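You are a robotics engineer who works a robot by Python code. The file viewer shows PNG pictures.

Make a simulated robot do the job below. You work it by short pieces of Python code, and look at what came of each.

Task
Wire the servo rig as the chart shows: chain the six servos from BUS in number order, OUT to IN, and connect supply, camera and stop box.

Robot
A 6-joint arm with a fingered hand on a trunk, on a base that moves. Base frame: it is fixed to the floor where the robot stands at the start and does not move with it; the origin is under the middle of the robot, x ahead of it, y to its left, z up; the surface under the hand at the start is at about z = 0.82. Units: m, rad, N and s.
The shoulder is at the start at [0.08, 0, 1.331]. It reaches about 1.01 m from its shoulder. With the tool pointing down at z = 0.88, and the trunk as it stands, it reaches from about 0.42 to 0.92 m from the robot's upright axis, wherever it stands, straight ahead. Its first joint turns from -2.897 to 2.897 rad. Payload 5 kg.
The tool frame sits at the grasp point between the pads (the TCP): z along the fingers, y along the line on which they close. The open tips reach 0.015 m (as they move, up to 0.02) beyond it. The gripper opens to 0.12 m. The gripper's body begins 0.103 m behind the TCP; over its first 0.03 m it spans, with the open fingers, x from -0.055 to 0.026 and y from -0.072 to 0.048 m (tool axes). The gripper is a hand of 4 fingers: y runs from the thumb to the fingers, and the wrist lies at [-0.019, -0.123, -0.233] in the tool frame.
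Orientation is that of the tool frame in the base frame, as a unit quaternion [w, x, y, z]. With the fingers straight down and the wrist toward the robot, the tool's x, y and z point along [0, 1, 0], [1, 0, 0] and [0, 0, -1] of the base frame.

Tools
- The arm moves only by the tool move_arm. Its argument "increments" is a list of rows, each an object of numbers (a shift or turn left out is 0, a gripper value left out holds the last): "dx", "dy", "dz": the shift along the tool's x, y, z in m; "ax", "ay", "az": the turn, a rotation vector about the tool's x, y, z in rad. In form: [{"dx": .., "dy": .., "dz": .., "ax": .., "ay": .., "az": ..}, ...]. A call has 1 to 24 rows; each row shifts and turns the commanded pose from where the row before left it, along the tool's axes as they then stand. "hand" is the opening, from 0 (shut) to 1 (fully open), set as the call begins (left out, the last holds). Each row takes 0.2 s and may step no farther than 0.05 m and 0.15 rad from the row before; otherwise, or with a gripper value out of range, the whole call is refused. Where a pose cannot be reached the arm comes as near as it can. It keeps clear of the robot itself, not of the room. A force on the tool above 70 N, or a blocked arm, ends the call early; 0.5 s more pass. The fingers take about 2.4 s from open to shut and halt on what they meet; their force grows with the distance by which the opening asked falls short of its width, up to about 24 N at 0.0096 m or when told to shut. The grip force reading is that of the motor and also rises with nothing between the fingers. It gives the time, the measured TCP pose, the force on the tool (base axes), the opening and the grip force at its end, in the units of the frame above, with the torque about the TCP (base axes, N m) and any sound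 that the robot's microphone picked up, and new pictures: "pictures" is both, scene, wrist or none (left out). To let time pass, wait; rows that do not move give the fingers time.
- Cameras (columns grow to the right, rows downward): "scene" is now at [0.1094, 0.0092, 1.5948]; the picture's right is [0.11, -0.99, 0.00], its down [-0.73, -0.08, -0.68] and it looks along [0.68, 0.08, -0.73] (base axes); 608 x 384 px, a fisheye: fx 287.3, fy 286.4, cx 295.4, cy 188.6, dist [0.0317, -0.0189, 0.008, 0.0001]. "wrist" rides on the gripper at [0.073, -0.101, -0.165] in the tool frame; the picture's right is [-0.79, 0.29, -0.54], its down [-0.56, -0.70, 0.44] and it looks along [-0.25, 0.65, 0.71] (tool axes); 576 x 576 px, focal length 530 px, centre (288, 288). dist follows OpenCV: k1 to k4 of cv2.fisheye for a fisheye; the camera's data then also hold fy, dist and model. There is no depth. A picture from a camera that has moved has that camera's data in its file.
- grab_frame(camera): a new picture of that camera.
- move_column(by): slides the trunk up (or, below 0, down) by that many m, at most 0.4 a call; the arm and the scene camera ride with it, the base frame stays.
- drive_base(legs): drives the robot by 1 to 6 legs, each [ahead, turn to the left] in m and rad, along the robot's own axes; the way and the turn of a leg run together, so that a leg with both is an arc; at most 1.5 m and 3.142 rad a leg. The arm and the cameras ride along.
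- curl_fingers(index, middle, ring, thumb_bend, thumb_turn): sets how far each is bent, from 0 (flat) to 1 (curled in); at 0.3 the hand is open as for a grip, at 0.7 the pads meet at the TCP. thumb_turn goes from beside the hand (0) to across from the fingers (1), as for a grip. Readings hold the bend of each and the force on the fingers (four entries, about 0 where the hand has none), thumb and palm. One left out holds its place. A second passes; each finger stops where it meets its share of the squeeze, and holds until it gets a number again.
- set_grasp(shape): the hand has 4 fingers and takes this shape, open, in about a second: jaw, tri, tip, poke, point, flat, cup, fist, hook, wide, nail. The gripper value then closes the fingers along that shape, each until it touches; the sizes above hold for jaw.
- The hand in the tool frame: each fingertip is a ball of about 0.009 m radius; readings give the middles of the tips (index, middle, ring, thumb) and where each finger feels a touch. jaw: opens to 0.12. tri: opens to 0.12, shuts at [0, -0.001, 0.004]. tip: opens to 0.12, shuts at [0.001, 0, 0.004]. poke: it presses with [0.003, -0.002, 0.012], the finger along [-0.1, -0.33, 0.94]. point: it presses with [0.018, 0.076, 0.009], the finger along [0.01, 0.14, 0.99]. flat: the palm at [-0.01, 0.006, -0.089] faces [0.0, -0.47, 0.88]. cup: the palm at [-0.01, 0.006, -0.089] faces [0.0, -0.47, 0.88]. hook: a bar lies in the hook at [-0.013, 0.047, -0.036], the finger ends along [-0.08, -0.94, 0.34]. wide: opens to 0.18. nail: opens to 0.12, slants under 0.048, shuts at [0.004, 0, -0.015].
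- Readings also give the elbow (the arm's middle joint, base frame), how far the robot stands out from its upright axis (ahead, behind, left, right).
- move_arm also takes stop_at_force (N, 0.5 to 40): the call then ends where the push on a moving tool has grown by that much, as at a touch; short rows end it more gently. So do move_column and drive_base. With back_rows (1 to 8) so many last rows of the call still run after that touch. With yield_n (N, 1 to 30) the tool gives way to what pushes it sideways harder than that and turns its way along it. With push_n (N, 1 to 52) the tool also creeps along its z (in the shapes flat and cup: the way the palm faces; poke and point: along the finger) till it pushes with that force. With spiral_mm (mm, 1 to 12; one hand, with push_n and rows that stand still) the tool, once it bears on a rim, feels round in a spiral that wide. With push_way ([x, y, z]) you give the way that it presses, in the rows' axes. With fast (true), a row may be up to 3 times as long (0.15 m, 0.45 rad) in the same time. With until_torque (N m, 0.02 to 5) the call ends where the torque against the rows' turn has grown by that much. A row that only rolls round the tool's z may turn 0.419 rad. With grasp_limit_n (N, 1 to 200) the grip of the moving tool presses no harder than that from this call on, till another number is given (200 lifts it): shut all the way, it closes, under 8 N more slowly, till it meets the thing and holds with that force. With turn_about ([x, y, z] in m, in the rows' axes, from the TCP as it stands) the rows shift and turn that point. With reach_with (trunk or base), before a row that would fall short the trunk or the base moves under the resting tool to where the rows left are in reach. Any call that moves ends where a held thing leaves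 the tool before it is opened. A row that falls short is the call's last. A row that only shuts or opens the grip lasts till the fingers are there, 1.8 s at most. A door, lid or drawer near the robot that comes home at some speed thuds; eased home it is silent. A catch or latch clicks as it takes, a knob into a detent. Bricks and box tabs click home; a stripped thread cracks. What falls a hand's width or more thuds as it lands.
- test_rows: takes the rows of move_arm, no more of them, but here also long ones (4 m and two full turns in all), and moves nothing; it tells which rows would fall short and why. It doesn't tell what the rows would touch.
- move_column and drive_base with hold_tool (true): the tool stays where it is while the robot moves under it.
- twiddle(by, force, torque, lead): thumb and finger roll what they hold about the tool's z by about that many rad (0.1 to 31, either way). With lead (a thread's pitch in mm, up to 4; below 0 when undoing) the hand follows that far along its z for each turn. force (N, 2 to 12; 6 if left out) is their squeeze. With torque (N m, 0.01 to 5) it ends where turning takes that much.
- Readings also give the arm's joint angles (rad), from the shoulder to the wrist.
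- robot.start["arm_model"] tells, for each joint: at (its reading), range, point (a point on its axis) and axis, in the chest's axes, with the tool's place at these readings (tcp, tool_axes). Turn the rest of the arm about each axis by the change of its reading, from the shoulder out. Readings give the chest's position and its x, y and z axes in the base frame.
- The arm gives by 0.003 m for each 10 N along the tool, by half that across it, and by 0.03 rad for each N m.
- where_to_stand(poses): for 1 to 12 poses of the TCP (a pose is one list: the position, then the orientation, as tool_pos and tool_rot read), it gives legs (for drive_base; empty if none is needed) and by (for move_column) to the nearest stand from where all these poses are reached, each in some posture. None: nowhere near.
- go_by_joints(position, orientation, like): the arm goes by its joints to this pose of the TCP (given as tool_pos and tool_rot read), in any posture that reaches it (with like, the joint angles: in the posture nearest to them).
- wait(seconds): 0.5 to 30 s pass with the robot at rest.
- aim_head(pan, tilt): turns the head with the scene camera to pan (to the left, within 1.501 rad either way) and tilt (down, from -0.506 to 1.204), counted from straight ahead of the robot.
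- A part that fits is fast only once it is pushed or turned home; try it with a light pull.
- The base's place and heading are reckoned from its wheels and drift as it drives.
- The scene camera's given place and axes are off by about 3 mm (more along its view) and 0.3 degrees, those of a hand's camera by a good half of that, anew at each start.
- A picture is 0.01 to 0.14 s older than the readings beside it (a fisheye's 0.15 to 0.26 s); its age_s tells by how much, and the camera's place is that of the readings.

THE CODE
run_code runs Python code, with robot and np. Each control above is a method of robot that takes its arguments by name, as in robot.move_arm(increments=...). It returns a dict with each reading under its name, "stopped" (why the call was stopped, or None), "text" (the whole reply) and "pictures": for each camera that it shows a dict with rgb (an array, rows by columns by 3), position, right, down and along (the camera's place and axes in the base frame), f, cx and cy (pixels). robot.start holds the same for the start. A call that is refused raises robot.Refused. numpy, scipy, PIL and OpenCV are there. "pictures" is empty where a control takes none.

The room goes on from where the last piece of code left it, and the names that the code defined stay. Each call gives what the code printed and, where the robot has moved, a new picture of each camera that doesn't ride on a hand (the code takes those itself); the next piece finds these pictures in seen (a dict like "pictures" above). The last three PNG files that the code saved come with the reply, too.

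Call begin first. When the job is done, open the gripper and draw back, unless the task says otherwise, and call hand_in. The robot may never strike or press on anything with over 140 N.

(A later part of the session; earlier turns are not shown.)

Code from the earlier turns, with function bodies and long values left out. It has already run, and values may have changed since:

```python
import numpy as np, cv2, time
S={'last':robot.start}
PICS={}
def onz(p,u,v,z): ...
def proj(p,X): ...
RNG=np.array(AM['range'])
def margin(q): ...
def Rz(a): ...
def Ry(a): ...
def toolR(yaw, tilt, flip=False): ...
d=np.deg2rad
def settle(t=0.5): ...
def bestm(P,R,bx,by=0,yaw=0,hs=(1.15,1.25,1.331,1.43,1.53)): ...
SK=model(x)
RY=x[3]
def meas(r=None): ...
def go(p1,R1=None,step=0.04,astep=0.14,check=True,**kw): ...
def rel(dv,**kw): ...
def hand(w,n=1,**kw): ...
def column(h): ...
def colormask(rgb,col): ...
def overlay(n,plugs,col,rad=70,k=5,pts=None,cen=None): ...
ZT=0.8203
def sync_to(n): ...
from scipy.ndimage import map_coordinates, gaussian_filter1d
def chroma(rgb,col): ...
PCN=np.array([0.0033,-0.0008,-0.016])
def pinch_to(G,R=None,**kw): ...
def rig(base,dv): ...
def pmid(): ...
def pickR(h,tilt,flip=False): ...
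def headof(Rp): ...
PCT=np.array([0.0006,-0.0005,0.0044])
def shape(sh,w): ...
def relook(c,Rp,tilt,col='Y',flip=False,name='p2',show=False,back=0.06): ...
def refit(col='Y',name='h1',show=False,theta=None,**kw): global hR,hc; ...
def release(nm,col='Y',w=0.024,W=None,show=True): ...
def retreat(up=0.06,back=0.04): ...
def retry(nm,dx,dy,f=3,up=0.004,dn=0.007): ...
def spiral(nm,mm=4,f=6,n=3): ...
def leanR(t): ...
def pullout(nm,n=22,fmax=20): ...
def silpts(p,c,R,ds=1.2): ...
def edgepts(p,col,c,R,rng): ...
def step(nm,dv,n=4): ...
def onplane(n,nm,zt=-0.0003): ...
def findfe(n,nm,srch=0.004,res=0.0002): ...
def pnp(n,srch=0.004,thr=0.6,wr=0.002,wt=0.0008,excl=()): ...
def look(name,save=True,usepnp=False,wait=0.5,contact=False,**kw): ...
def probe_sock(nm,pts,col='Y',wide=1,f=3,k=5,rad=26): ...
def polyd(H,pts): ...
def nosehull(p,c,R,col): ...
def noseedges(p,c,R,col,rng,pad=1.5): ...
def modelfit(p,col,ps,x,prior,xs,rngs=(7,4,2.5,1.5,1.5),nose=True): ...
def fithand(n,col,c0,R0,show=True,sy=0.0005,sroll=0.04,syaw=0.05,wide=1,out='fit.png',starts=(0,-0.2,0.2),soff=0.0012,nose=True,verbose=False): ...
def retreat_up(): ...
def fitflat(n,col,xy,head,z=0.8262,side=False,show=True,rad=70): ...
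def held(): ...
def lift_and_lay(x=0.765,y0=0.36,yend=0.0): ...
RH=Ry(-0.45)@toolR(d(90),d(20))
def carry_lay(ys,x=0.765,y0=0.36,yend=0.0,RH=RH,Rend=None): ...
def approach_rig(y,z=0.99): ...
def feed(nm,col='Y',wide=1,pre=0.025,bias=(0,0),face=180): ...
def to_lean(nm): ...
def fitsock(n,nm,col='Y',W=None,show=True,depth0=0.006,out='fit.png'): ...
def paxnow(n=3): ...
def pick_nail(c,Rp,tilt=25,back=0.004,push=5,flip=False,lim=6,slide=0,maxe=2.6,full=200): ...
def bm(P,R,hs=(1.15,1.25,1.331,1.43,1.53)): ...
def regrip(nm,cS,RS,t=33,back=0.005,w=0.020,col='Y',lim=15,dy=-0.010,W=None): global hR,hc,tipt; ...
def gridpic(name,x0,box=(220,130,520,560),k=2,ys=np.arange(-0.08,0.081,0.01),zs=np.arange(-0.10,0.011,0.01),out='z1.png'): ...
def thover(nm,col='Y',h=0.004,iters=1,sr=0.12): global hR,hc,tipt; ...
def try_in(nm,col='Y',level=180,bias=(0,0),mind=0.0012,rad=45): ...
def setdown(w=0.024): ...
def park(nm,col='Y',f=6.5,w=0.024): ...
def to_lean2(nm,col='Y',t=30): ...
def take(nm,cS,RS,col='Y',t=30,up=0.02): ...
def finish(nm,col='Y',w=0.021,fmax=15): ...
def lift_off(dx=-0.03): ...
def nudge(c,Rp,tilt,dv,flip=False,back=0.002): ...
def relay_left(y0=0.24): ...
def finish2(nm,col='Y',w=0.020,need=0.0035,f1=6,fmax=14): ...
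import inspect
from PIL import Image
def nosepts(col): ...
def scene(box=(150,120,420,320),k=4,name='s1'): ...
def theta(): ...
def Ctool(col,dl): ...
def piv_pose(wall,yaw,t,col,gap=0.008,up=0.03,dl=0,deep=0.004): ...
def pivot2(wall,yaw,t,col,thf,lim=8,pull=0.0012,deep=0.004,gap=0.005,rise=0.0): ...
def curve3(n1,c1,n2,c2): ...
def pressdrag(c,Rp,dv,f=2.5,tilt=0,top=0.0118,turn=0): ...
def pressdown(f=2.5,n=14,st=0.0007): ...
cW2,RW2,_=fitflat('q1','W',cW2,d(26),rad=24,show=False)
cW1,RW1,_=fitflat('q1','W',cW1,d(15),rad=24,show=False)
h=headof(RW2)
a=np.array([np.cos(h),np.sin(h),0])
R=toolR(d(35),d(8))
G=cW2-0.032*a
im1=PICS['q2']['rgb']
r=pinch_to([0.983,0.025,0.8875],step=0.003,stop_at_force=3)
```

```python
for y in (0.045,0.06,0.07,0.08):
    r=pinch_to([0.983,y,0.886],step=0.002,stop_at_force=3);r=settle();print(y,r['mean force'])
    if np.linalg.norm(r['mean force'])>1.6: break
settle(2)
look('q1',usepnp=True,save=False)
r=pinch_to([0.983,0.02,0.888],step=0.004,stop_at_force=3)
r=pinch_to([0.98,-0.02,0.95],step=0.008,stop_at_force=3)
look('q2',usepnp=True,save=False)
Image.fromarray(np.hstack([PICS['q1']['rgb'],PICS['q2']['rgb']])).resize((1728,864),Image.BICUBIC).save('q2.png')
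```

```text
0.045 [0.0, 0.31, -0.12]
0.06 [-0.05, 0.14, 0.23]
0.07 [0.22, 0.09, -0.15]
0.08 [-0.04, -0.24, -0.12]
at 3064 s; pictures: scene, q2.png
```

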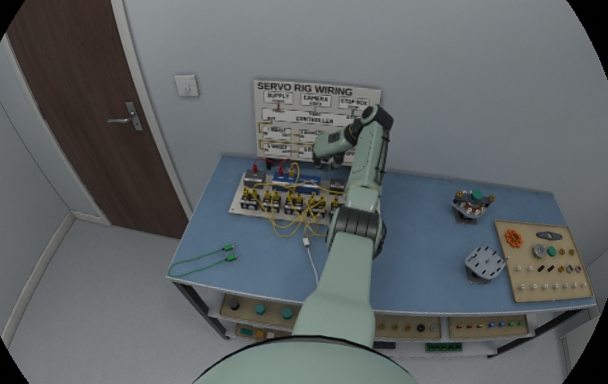

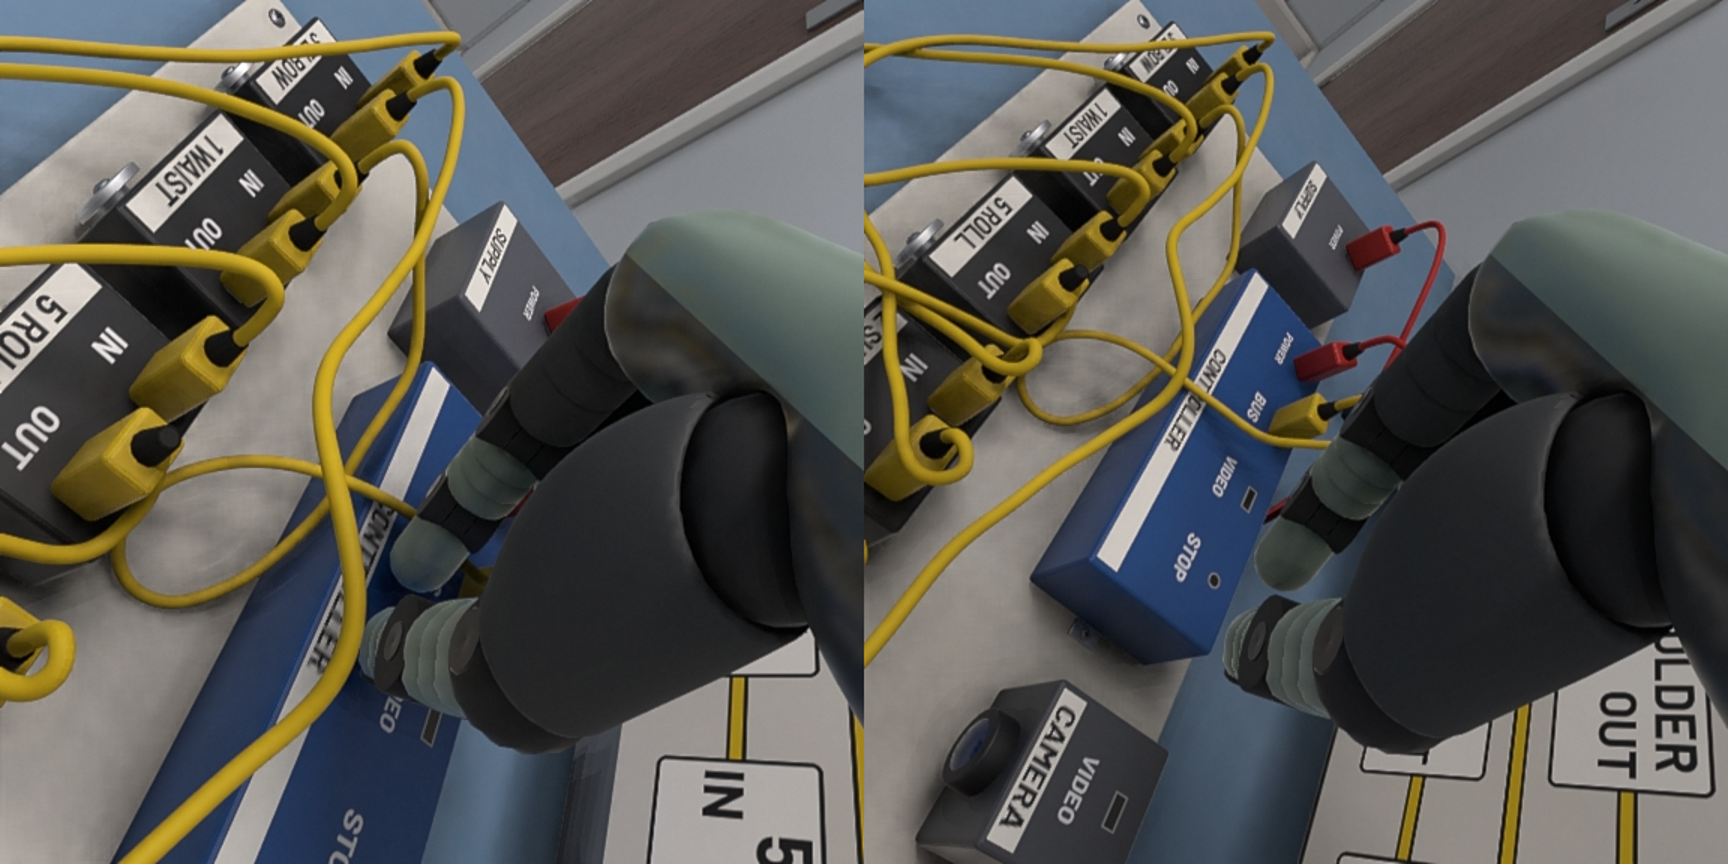

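```python
sync_to('q2')
pinch_to([0.96,-0.01,1.0],toolR(d(-45),d(15),True),step=0.012,astep=0.08)
look('q3',usepnp=True,save=False)
Image.fromarray(PICS['q3']['rgb']).resize((1152,1152),Image.BICUBIC).save('q3.png')
pinch_to([0.86,-0.06,1.03],toolR(d(100),d(0)),step=0.015,astep=0.1)
pinch_to([0.74,-0.10,0.98],toolR(d(40),d(15)),step=0.015,astep=0.1)
shape('nail',0.026);S['pc']=PCN.copy()
c0=onz(PICS['q3'],0,0,0.82)
c,Rp=relook(np.array([0.775,-0.085,0.8262]),Rz(d(22)),22,col='W',show=True)
Image.fromarray(PICS['p2']['rgb']).resize((1152,1152),Image.BICUBIC).save('p2.png')
```

```text
flat [ 0.7721 -0.0796  0.8262] 10.3 inl 90 106
at 3078 s; pictures: scene, q3.png, fit.png, p2.png
```

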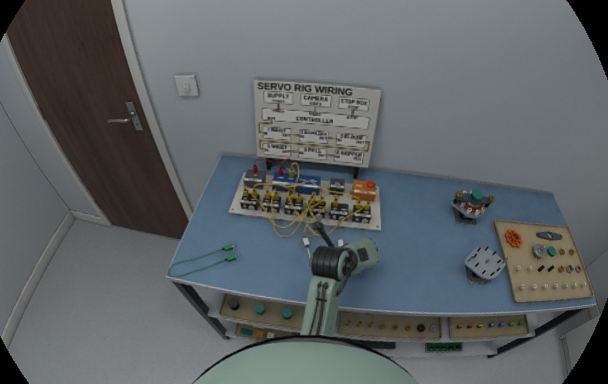

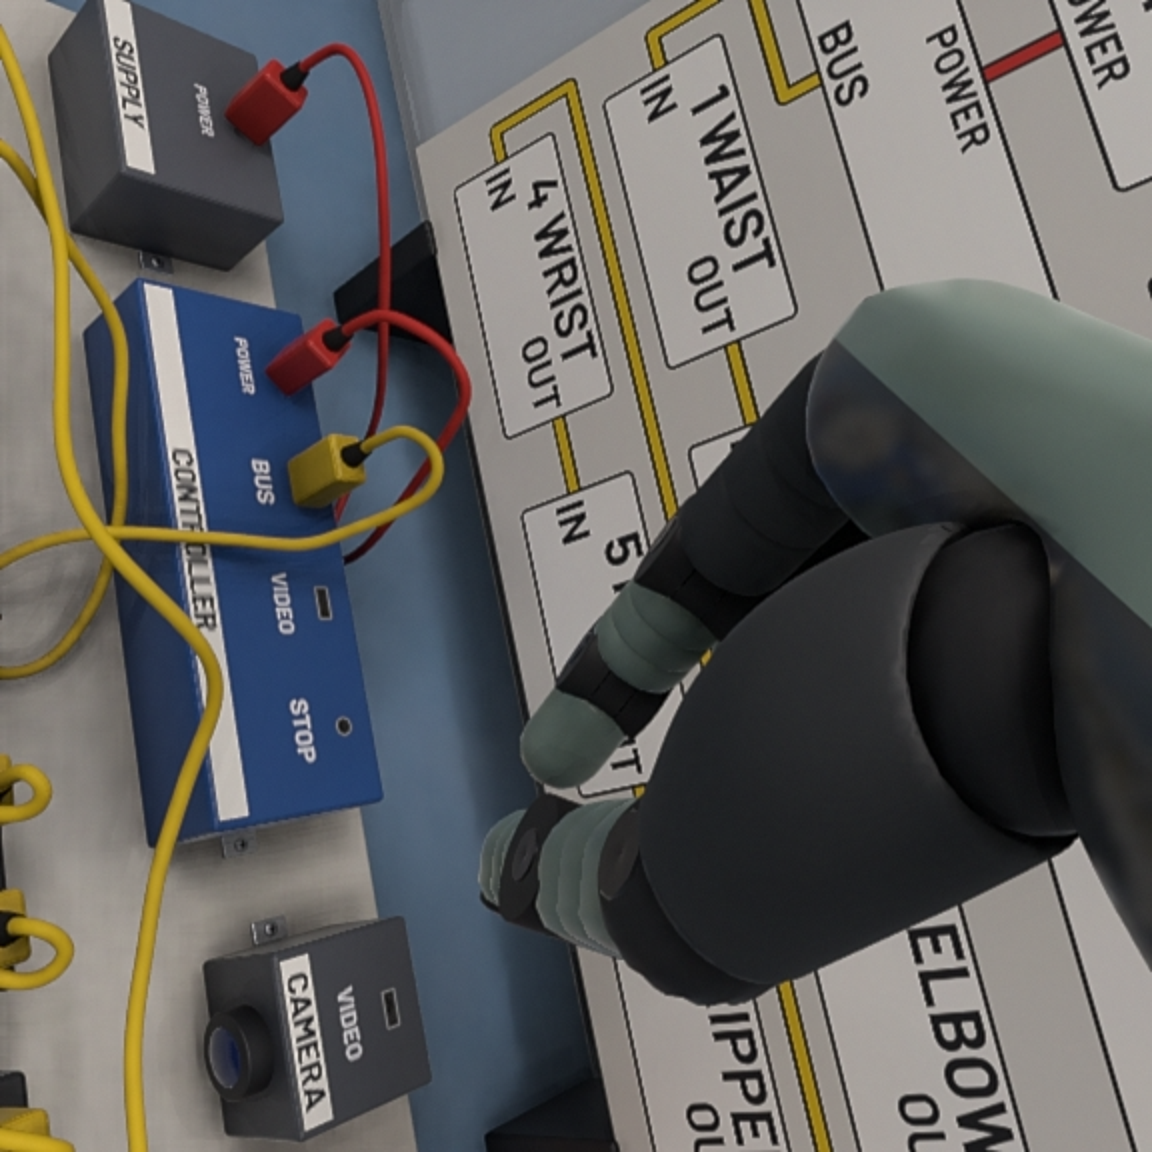

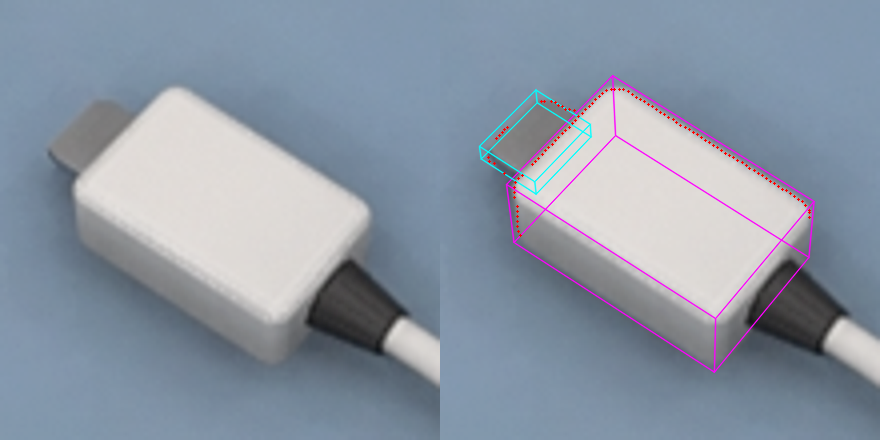

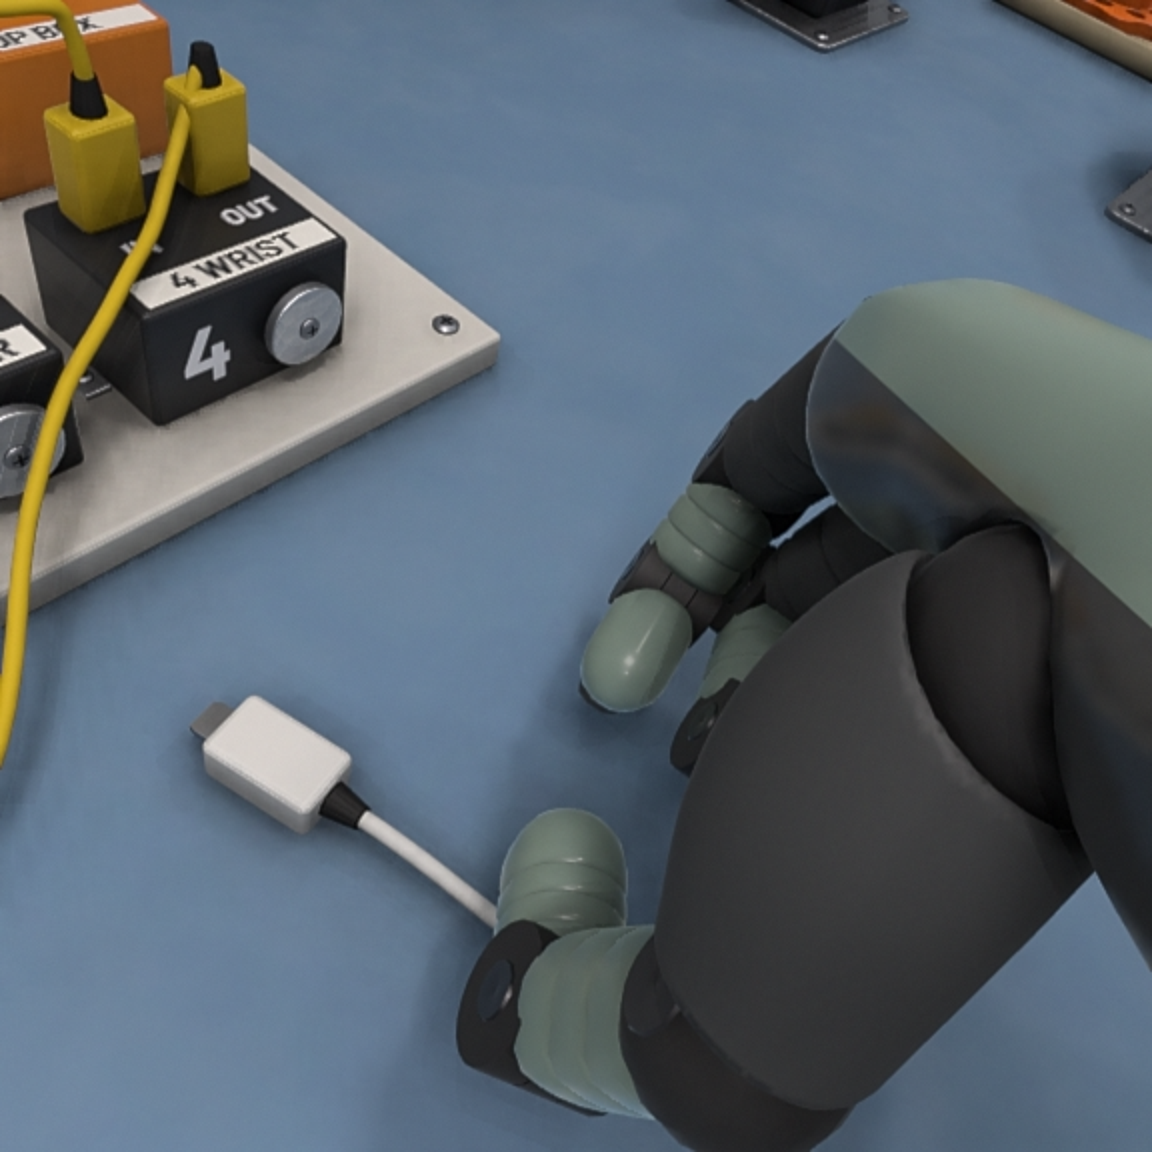

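```python
hc,hR=pick_nail(c,Rp,tilt=22,back=0.004);S['off']=0.0035
pinch_to([0.755,-0.085,0.875],step=0.01);held()
refit('W',show=True)
def shownose(col,out='n.png',at=0.017,rad=30,k=9):
    q=PICS['_h'];tip=hc+hR[:,0]*at;uv=proj(q,tip)[0]
    im=overlay('_h',[(hc,hR)],col,rad=rad,k=k,cen=uv);w=im.shape[1]//2;right=im[:,:w].copy()
    box=np.array([uv[0]-rad,uv[1]-rad]).astype(int)
    H=(nosehull(q,hc,hR,col)-box)*k;cv2.polylines(right,[np.round(H*16).astype(np.int32)],True,(0,255,0),1,cv2.LINE_AA,4)
    Image.fromarray(np.hstack([im[:,:w],right])).save(out)
shownose('W')
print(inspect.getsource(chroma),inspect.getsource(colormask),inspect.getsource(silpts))
```

```text
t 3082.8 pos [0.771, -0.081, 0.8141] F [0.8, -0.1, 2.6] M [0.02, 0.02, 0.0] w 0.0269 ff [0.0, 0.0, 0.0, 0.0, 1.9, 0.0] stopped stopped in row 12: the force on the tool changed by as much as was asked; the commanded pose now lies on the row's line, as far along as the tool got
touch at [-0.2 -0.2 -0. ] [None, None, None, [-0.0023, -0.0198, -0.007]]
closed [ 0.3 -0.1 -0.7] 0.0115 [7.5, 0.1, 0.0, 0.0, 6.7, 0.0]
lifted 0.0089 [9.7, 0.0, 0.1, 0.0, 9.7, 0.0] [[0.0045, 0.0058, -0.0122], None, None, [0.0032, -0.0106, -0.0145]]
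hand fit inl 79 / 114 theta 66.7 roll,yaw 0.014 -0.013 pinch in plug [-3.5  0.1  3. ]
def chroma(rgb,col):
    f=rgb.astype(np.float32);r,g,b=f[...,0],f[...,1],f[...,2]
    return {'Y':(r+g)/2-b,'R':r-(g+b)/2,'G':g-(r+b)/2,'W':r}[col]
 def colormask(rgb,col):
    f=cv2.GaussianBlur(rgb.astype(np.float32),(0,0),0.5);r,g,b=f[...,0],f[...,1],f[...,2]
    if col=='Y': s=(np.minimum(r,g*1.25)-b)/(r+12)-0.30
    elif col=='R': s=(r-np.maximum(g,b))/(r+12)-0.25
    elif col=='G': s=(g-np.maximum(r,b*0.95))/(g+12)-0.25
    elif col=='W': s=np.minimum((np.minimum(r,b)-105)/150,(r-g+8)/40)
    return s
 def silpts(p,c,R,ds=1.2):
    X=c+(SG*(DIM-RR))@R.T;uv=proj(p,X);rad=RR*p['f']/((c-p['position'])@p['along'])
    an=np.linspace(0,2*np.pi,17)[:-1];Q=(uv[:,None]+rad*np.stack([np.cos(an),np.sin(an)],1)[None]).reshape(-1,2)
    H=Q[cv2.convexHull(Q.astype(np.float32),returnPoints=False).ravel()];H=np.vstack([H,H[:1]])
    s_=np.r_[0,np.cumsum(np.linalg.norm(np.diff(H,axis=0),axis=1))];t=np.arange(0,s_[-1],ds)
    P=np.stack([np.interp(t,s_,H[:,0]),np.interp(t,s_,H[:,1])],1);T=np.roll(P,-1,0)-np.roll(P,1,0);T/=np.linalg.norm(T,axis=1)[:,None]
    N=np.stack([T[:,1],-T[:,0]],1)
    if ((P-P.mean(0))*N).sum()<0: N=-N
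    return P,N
at 3090 s; pictures: scene, fit.png, n.png
```

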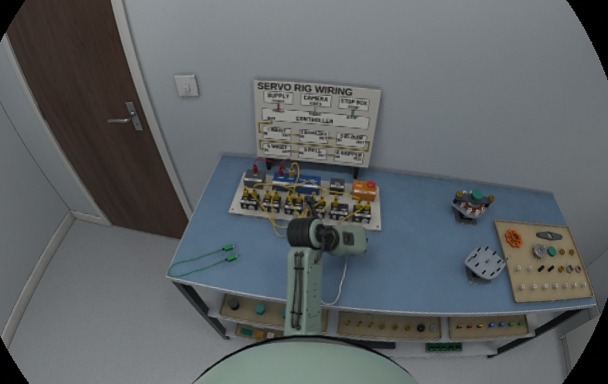

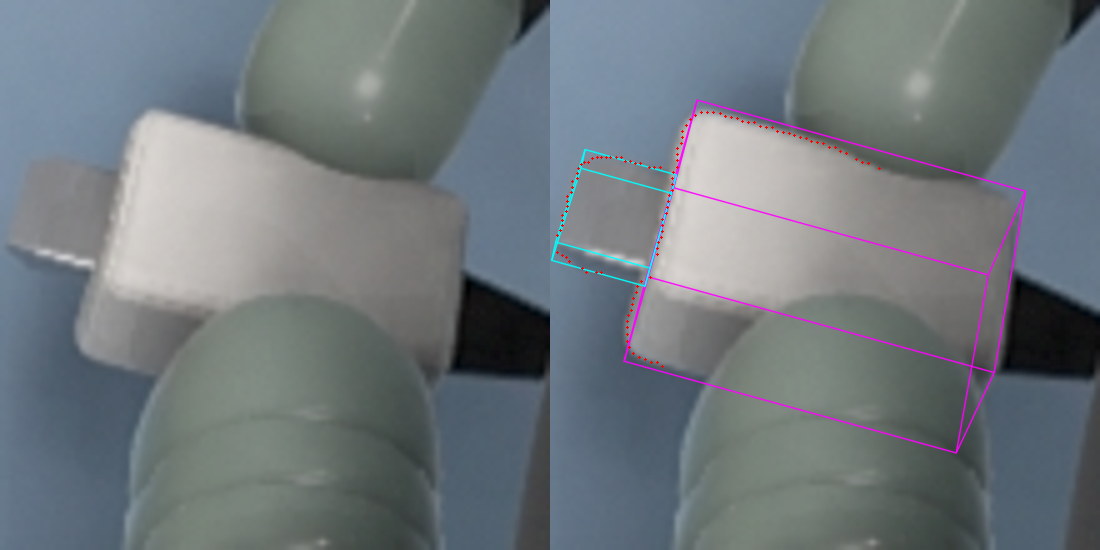

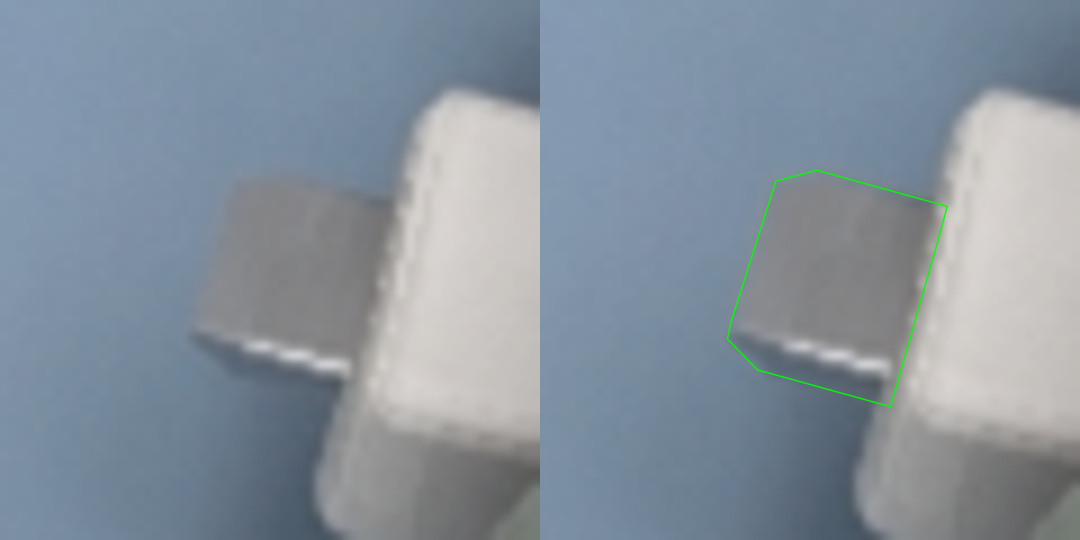

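```python
for G in [(0.75,0.05,1.28),(0.70,0.04,1.28),(0.68,0.04,1.27),(0.68,0.04,1.24),(0.69,0.0,1.21),(0.72,-0.04,1.17),(0.78,-0.08,1.12)]:
    print(G,[(nm,bm(np.array(G)-R@PCN,R,hs=(1.55,))) for nm,R in [('RH',RH),('90,10',toolR(d(90),d(10))),('60,20',toolR(d(60),d(20))),('120,10',toolR(d(120),d(10)))]])
for G in [(0.69,-0.02,0.83),(0.72,0.0,0.83)]:
    for h in (130,150,170,185):
        R=pickR(d(h),18);print(G,h,bm(np.array(G)-R@PCN,R))
```

```text
(0.75, 0.05, 1.28) [('RH', array([0.14])), ('90,10', array([-1])), ('60,20', array([0.])), ('120,10', array([-1]))]
(0.7, 0.04, 1.28) [('RH', array([0.02])), ('90,10', array([-1])), ('60,20', array([-1])), ('120,10', array([-1]))]
(0.68, 0.04, 1.27) [('RH', array([-1])), ('90,10', array([-1])), ('60,20', array([-1])), ('120,10', array([-1]))]
(0.68, 0.04, 1.24) [('RH', array([0.03])), ('90,10', array([-1])), ('60,20', array([0.02])), ('120,10', array([-1]))]
(0.69, 0.0, 1.21) [('RH', array([0.14])), ('90,10', array([0.08])), ('60,20', array([0.08])), ('120,10', array([-1]))]
(0.72, -0.04, 1.17) [('RH', array([0.33])), ('90,10', array([0.22])), ('60,20', array([0.24])), ('120,10', array([0.07]))]
(0.78, -0.08, 1.12) [('RH', array([0.62])), ('90,10', array([0.4])), ('60,20', array([0.51])), ('120,10', array([0.24]))]
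(0.69, -0.02, 0.83) 130 [-1.    0.07  0.24  0.46  0.69]
(0.69, -0.02, 0.83) 150 [-1.   -1.    0.07  0.28  0.53]
(0.69, -0.02, 0.83) 170 [-1.   -1.   -1.    0.14  0.43]
(0.69, -0.02, 0.83) 185 [-1.   -1.   -1.    0.05  0.42]
(0.72, 0.0, 0.83) 130 [-1.    0.13  0.3   0.51  0.75]
(0.72, 0.0, 0.83) 150 [-1.   -1.    0.13  0.34  0.59]
(0.72, 0.0, 0.83) 170 [-1.   -1.   -1.    0.2   0.51]
(0.72, 0.0, 0.83) 185 [-1.   -1.   -1.    0.12 -1.  ]
at 3090 s; pictures: none, as the robot has not moved
```

```python
G=np.array([0.675,0.03,1.27]);res=[]
for yaw in (20,50,80,110):
    for t in (10,30,50):
        for lean in (-20,0,20,40):
            R=Ry(d(-lean))@toolR(d(yaw),d(t));m=bm(G-R@PCN,R,hs=(1.55,))[0];res.append((m,yaw,t,lean))
res.sort(reverse=True);print(res[:12])
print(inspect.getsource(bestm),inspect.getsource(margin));print(RNG)
```

```text
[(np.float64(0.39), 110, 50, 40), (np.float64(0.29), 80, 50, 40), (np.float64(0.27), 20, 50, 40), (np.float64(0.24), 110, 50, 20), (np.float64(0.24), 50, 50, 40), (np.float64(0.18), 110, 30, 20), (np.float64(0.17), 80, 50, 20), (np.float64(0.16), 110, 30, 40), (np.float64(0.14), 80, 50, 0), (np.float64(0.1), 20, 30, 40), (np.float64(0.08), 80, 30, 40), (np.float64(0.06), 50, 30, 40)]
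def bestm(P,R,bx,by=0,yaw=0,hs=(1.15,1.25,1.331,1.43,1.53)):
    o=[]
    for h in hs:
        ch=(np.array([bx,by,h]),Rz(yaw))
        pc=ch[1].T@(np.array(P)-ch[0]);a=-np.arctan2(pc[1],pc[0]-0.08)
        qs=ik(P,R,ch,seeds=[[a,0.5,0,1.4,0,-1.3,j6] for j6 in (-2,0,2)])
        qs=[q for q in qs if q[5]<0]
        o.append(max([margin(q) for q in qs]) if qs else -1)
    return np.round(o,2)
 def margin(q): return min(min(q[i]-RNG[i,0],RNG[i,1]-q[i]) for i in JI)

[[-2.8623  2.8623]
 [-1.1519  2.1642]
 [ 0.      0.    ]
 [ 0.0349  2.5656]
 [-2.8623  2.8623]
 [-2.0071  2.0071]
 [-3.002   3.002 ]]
at 3090 s; pictures: none, as the robot has not moved
```

```python
RH2=Ry(d(-28))@toolR(d(105),d(45))
pinch_to([0.74,-0.04,0.98],toolR(d(50),d(20)),step=0.012,astep=0.06);held();column(1.55)
pinch_to([0.73,0.03,1.13],RH,step=0.01,astep=0.05);held()
pinch_to([0.72,0.04,1.22],RH2,step=0.008,astep=0.04);held()
pinch_to([0.70,0.04,1.295],RH2,step=0.008,astep=0.04);held()
pinch_to([0.675,0.03,1.295],RH2,step=0.006);settle(3);held()
scene((230,130,400,330),5);look('b1')
```

```text
at 3112 s; pictures: scene, s1.png, b1.png
```

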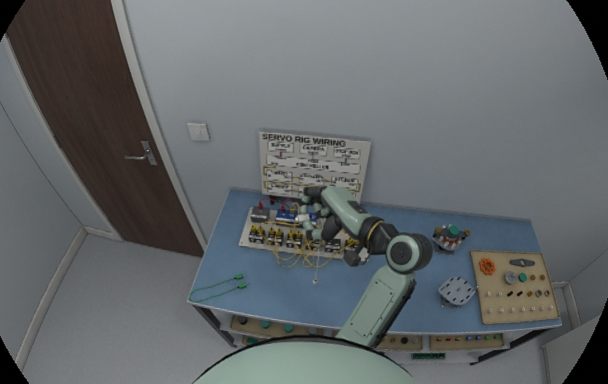

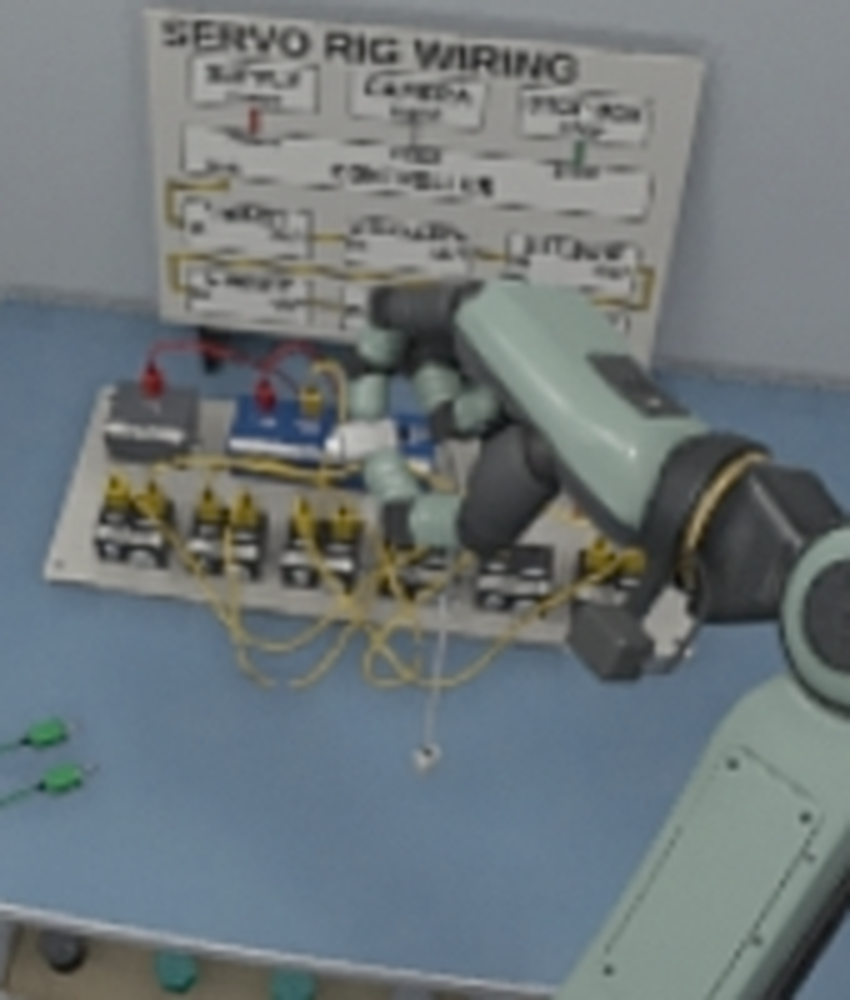

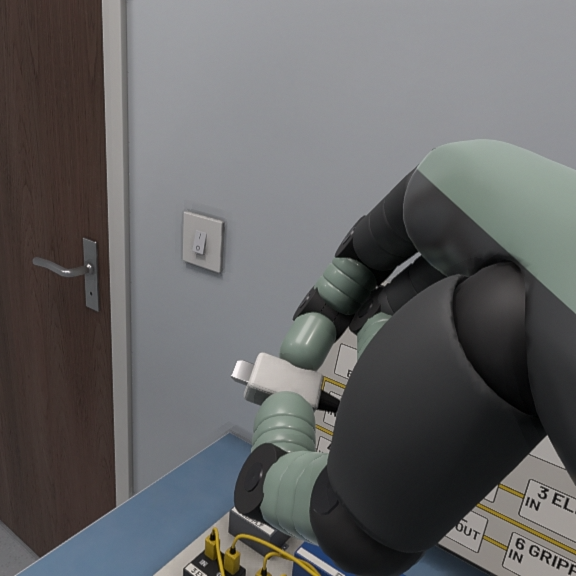

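```python
s=PICS['s']
for z in (0.85,0.87,0.89): print(z,onz(s,230+426/5,130+758/5,z))
pinch_to([0.67,0.045,1.262],RH2,step=0.005);settle(1)
for G,R in [((0.69,0.025,1.235),RH2),((0.725,0.0,1.20),RH),((0.78,-0.04,1.15),toolR(d(100),d(10))),((0.85,-0.08,1.09),toolR(d(110),d(0)))]:
    pinch_to(G,R,step=0.007,astep=0.04);held()
settle(1)
scene((230,130,400,330),5)
```

```text
0.85 [ 0.7231 -0.0151  0.85  ]
0.87 [ 0.7139 -0.0147  0.87  ]
0.89 [ 0.7047 -0.0142  0.89  ]
at 3127 s; pictures: scene, s1.png
```

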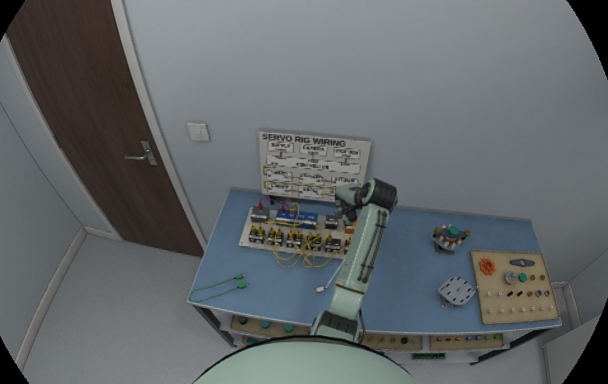

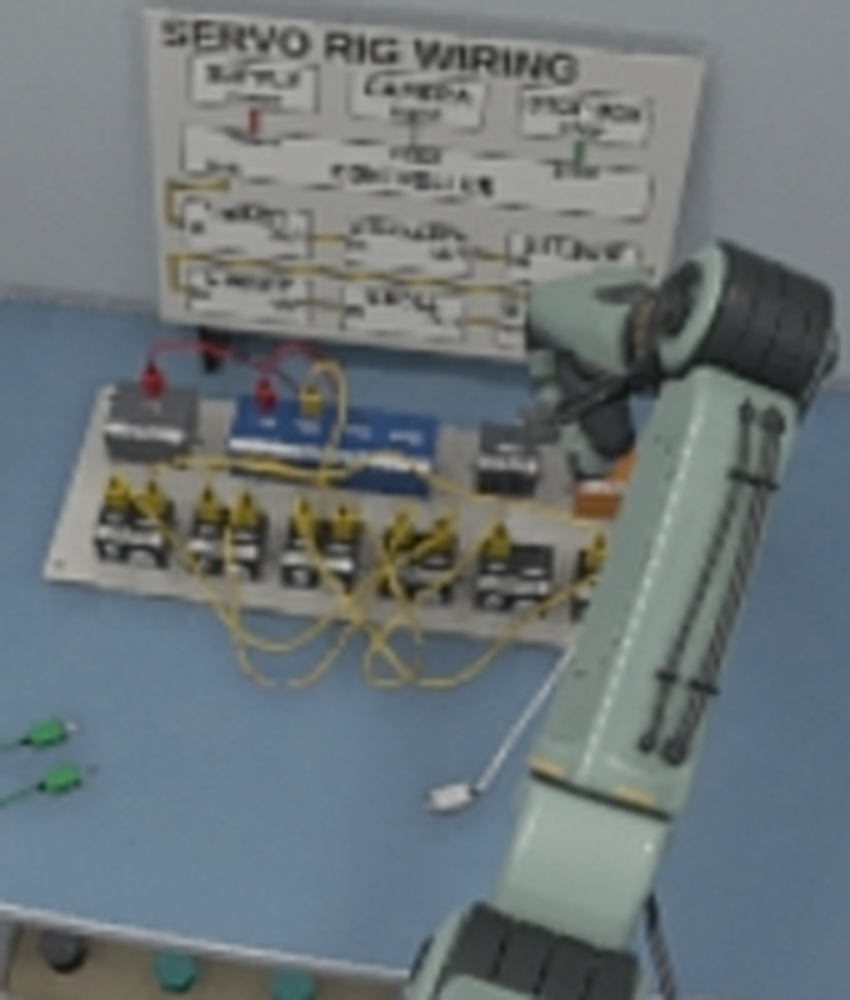

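```python
_ep0=edgepts
def genedges(p,c,R,rng,thr=2.0):
    if '_G' not in p:
        f=cv2.GaussianBlur(np.sqrt(p['rgb'].astype(np.float32)+8)*16,(0,0),0.6);p['_G']=[np.gradient(f[...,k]) for k in range(3)]
    if '_F' not in p:
        f=cv2.GaussianBlur(p['rgb'].astype(np.float32),(0,0),0.6);p['_F']=(f[...,1]-f[...,0])/(f[...,1]+10),(f[...,1]-f[...,2])/(f[...,1]+10),f.mean(2)
    P,N=silpts(p,c,R);T=np.stack([-N[:,1],N[:,0]],1)
    ss=np.arange(-rng-0.5,rng+0.51,0.25);Q=P[:,None]+ss[None,:,None]*N[:,None];gn=0;gt=0
    mc=lambda A,Q:map_coordinates(A,[Q[...,1]-0.5,Q[...,0]-0.5],order=1,mode='nearest')
    for Gy,Gx in p['_G']:
        a=mc(Gx,Q);b=mc(Gy,Q);gn=gn+(a*N[:,None,0]+b*N[:,None,1])**2/3;gt=gt+(a*T[:,None,0]+b*T[:,None,1])**2/3
    gn=np.sqrt(gn);gt=np.sqrt(gt);out=[];Qi=Q-2.5*N[:,None];gr=mc(p['_F'][0],Qi);lum=mc(p['_F'][2],Qi)
    for i in range(len(P)):
        js=[j for j in range(1,len(ss)-1) if gn[i,j]>thr and gn[i,j]>=gn[i,j-1] and gn[i,j]>gn[i,j+1] and gt[i,j]<0.33*gn[i,j] and gr[i,j]<0.035 and lum[i,j]>45]
        if js:
            j=max(js,key=lambda j:min(gn[i,j],8)/(1+(ss[j]/max(rng,2))**2));dj=0.5*(gn[i,j-1]-gn[i,j+1])/(gn[i,j-1]-2*gn[i,j]+gn[i,j+1]-1e-9);out.append(Q[i,j]+N[i]*0.25*dj)
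    return np.array(out).reshape(-1,2)
def edgepts(p,col,c,R,rng): return genedges(p,c,R,rng) if col=='W' else _ep0(p,col,c,R,rng)
hc_,hR_=fithand('h1','W',hc,hR,show=True,out='f1.png')
pinch_to([0.90,-0.08,1.04],toolR(d(-45),d(15),True),step=0.008,astep=0.05);held();column(1.331)
WKB=rig(SK['KV'],[0.0095,0.0,0])
go(*piv_pose(WKB,0,30,'W',gap=-0.03,up=0.08),step=0.008,astep=0.05,stop_at_force=4);held()
go(*piv_pose(WKB,0,40,'W',gap=0.004,up=0.025),step=0.006,astep=0.04,stop_at_force=4);held()
look('h1',usepnp=True,save=False);sync_to('h1');hc_,hR_=fithand('h1','W',hc,hR,show=True)
Image.fromarray(PICS['h1']['rgb']).resize((1152,1152),Image.BICUBIC).save('h1.png')
```

```text
hand fit inl 104 / 165 theta 70.2 roll,yaw 0.029 -0.035 pinch in plug [-3.2 -0.6  2.3]
hand fit inl 83 / 130 theta 67.5 roll,yaw 0.014 0.012 pinch in plug [-3.6  0.   1.6]
at 3143 s; pictures: scene, f1.png, fit.png, h1.png
```

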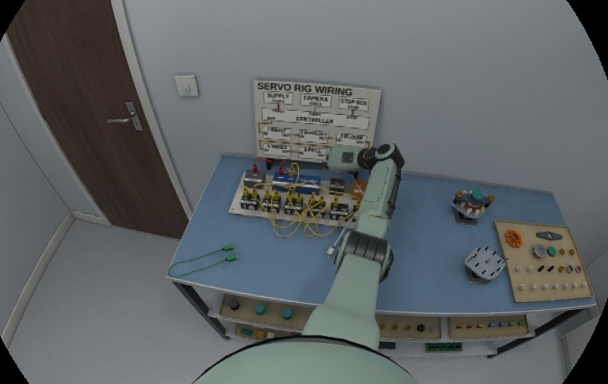

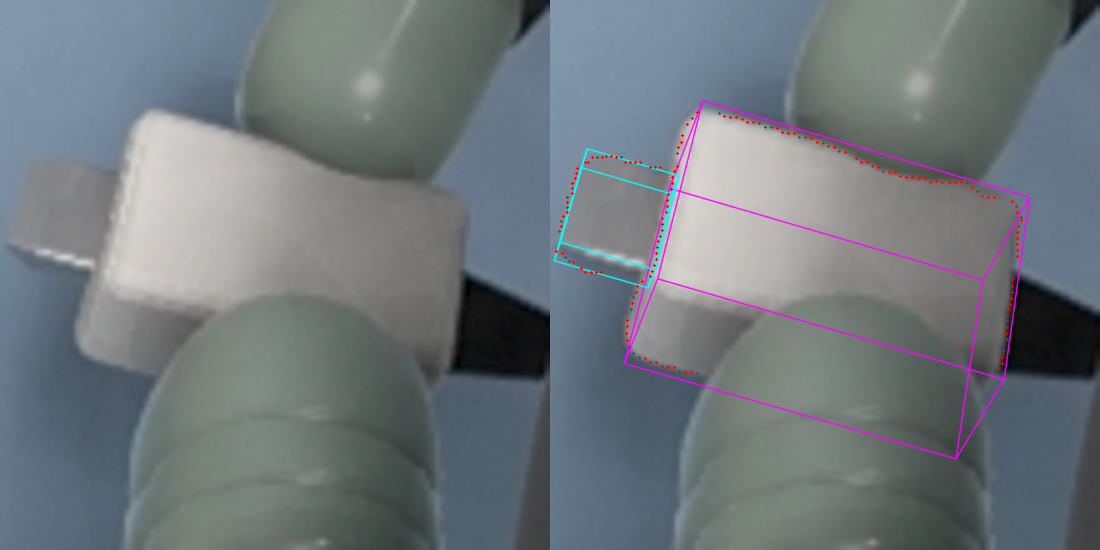

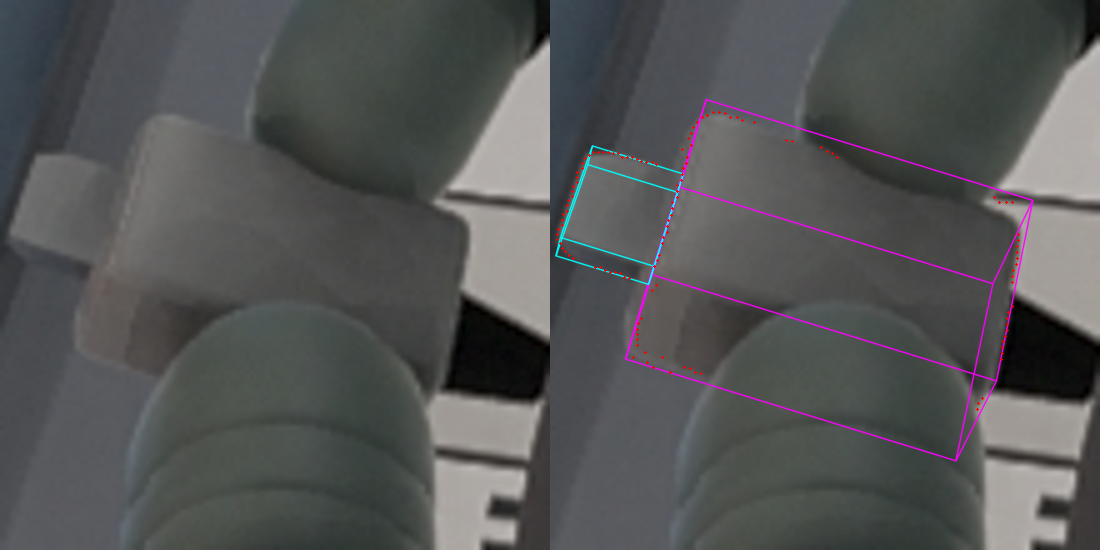

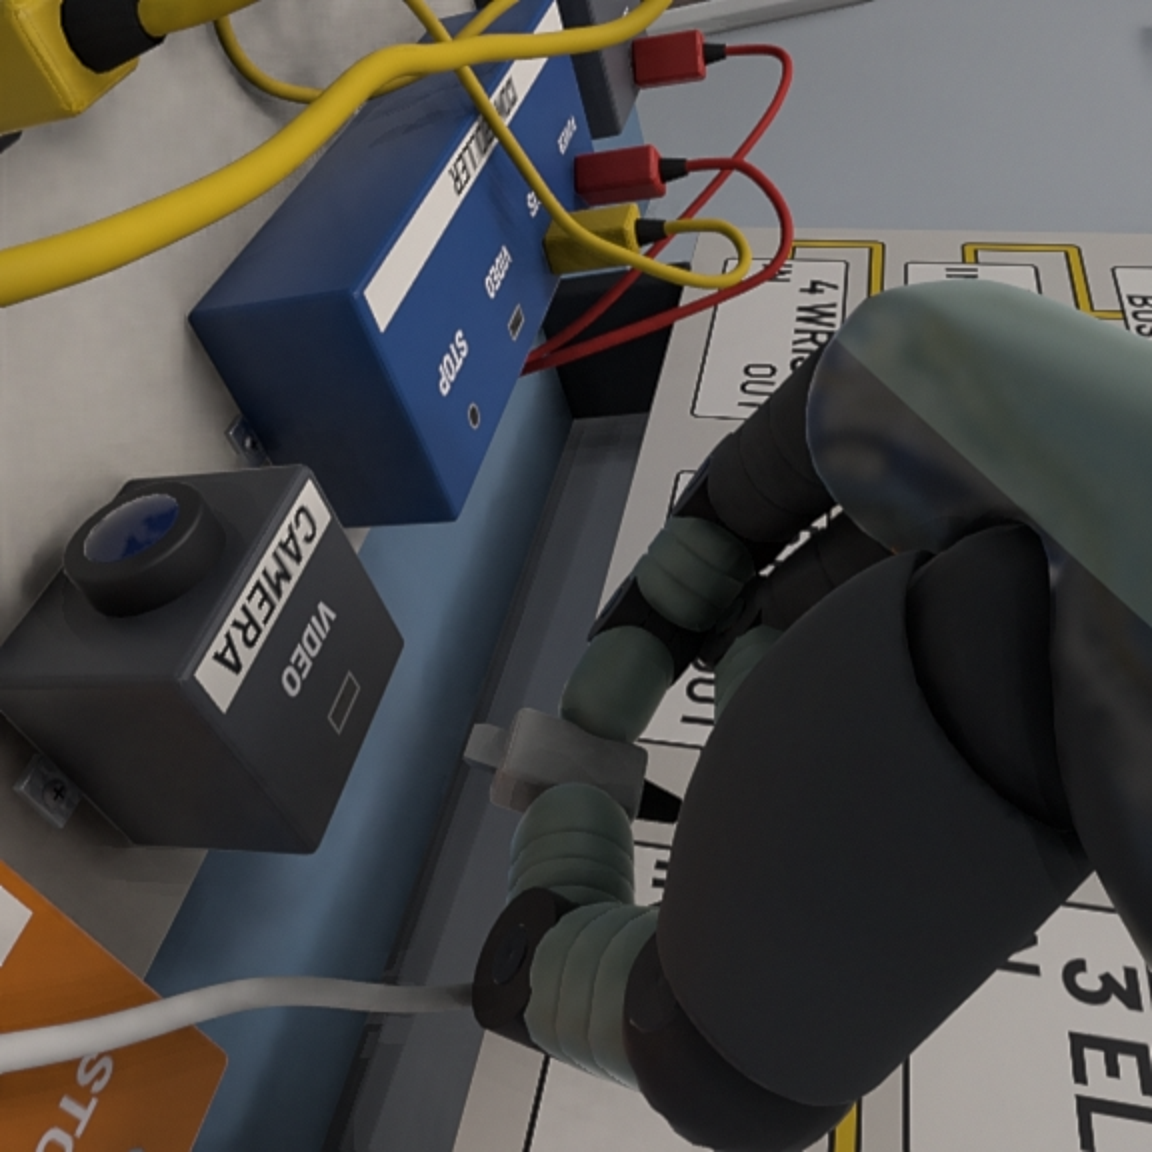

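```python
p=PICS['h1'];r=S['last'];print(r['gripper_width'],r['finger forces'],r['touch'])
for nm,uv in [('BL',(404,641)),('BR',(314,853))]:
    X=onz(p,uv[0]/2,uv[1]/2,0.8722);print(nm,X,Rz(RY).T@(X-SK['KV']))
hc,hR=fithand('h1','W',hc,hR,show=False,soff=0.0004);S['pc']=pmid()
pivot2(WKB,0,40,'W',42,pull=0.001,deep=0.003,gap=0.004)
r=S['last'];print(r['gripper_width'],r['finger forces'],r['touch'])
```

```text
0.0092 [9.8, 0.0, 0.0, 0.0, 9.9, 0.0] [[0.0027, 0.0067, -0.0123], None, None, [0.0019, -0.0106, -0.0135]]
BL [ 1.017  -0.04    0.8722] [0.0093 0.023  0.    ]
BR [ 1.0148 -0.0881  0.8722] [ 0.0094 -0.0251  0.    ]
hand fit inl 76 / 120 theta 68.6 roll,yaw -0.009 -0.0 pinch in plug [-3.4  0.7  2.9]
-4:[ 1.2 -0.2  0.3] -9:[ 1.2  0.1 -0.3] -13:[1.4 0.2 0.3] -18:[ 1.2 -0.2 -0.2] -22:[ 1.5  0.1 -0.2] -27:[ 1.5  0.4 -0.3] [5.3, 0.0, 0.1, 0.1, 5.0, 0.0]
hand fit inl 69 / 115 theta 42.8 roll,yaw -0.023 0.009 pinch in plug [-3.2  0.1  4.4]
0.0083 [10.2, 0.0, 0.1, 0.1, 10.1, 0.1] [[0.0047, 0.0067, -0.0119], None, None, [0.0037, -0.0099, -0.0139]]
at 3156 s; pictures: scene, fit.png
```

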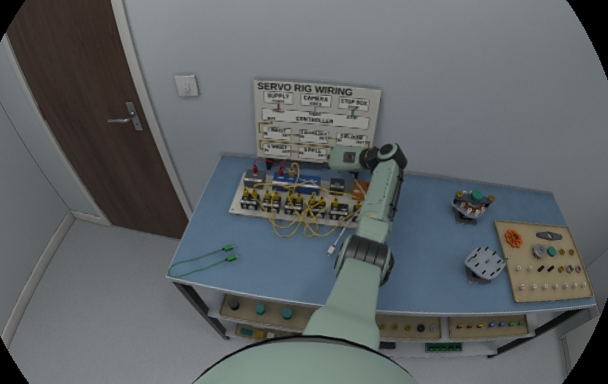

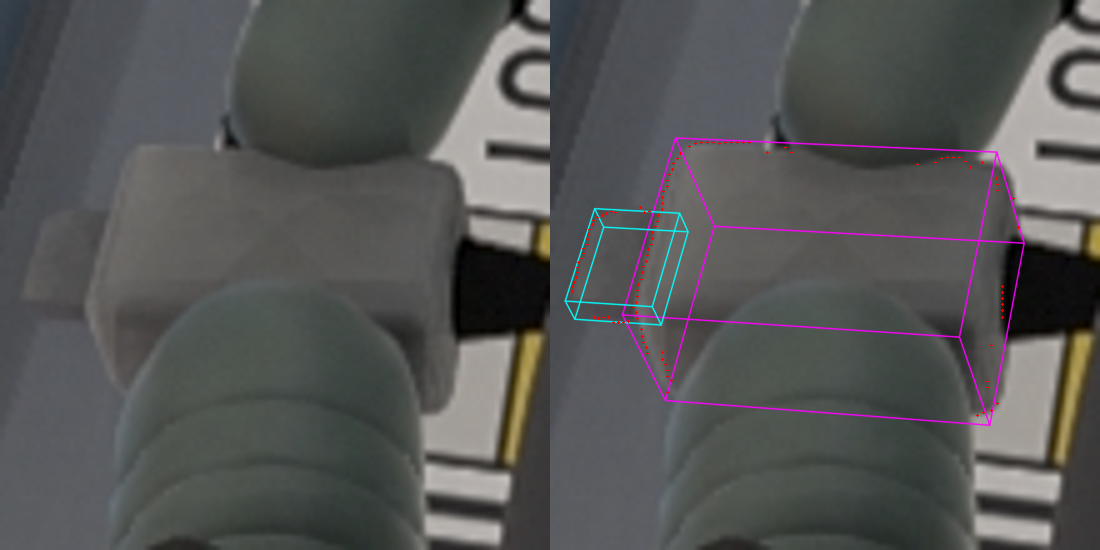

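```python
pinch_to([0.99,-0.06,0.97],toolR(RY,d(30),True),step=0.008,astep=0.05);held()
pinch_to([0.925,-0.035,0.975],toolR(RY,d(10),True),step=0.008,astep=0.05);held()
S['off']=0.0042
refit('W',show=True,verbose=True);shownose('W')
```

```text
[(np.float64(-21.6), 82, 44.4), (np.float64(-21.4), 81, 44.3), (np.float64(-21.4), 80, 44.4), (np.float64(-21.2), 80, 44.3), (np.float64(-21.1), 80, 44.3), (np.float64(-21.1), 79, 44.3), (np.float64(-20.9), 80, 44.3), (np.float64(-20.7), 78, 44.3), (np.float64(-6.4), 25, 49.3)]
hand fit inl 82 / 126 theta 44.4 roll,yaw 0.009 -0.008 pinch in plug [-2.9 -0.2  3.3]
at 3161 s; pictures: scene, fit.png, n.png
```

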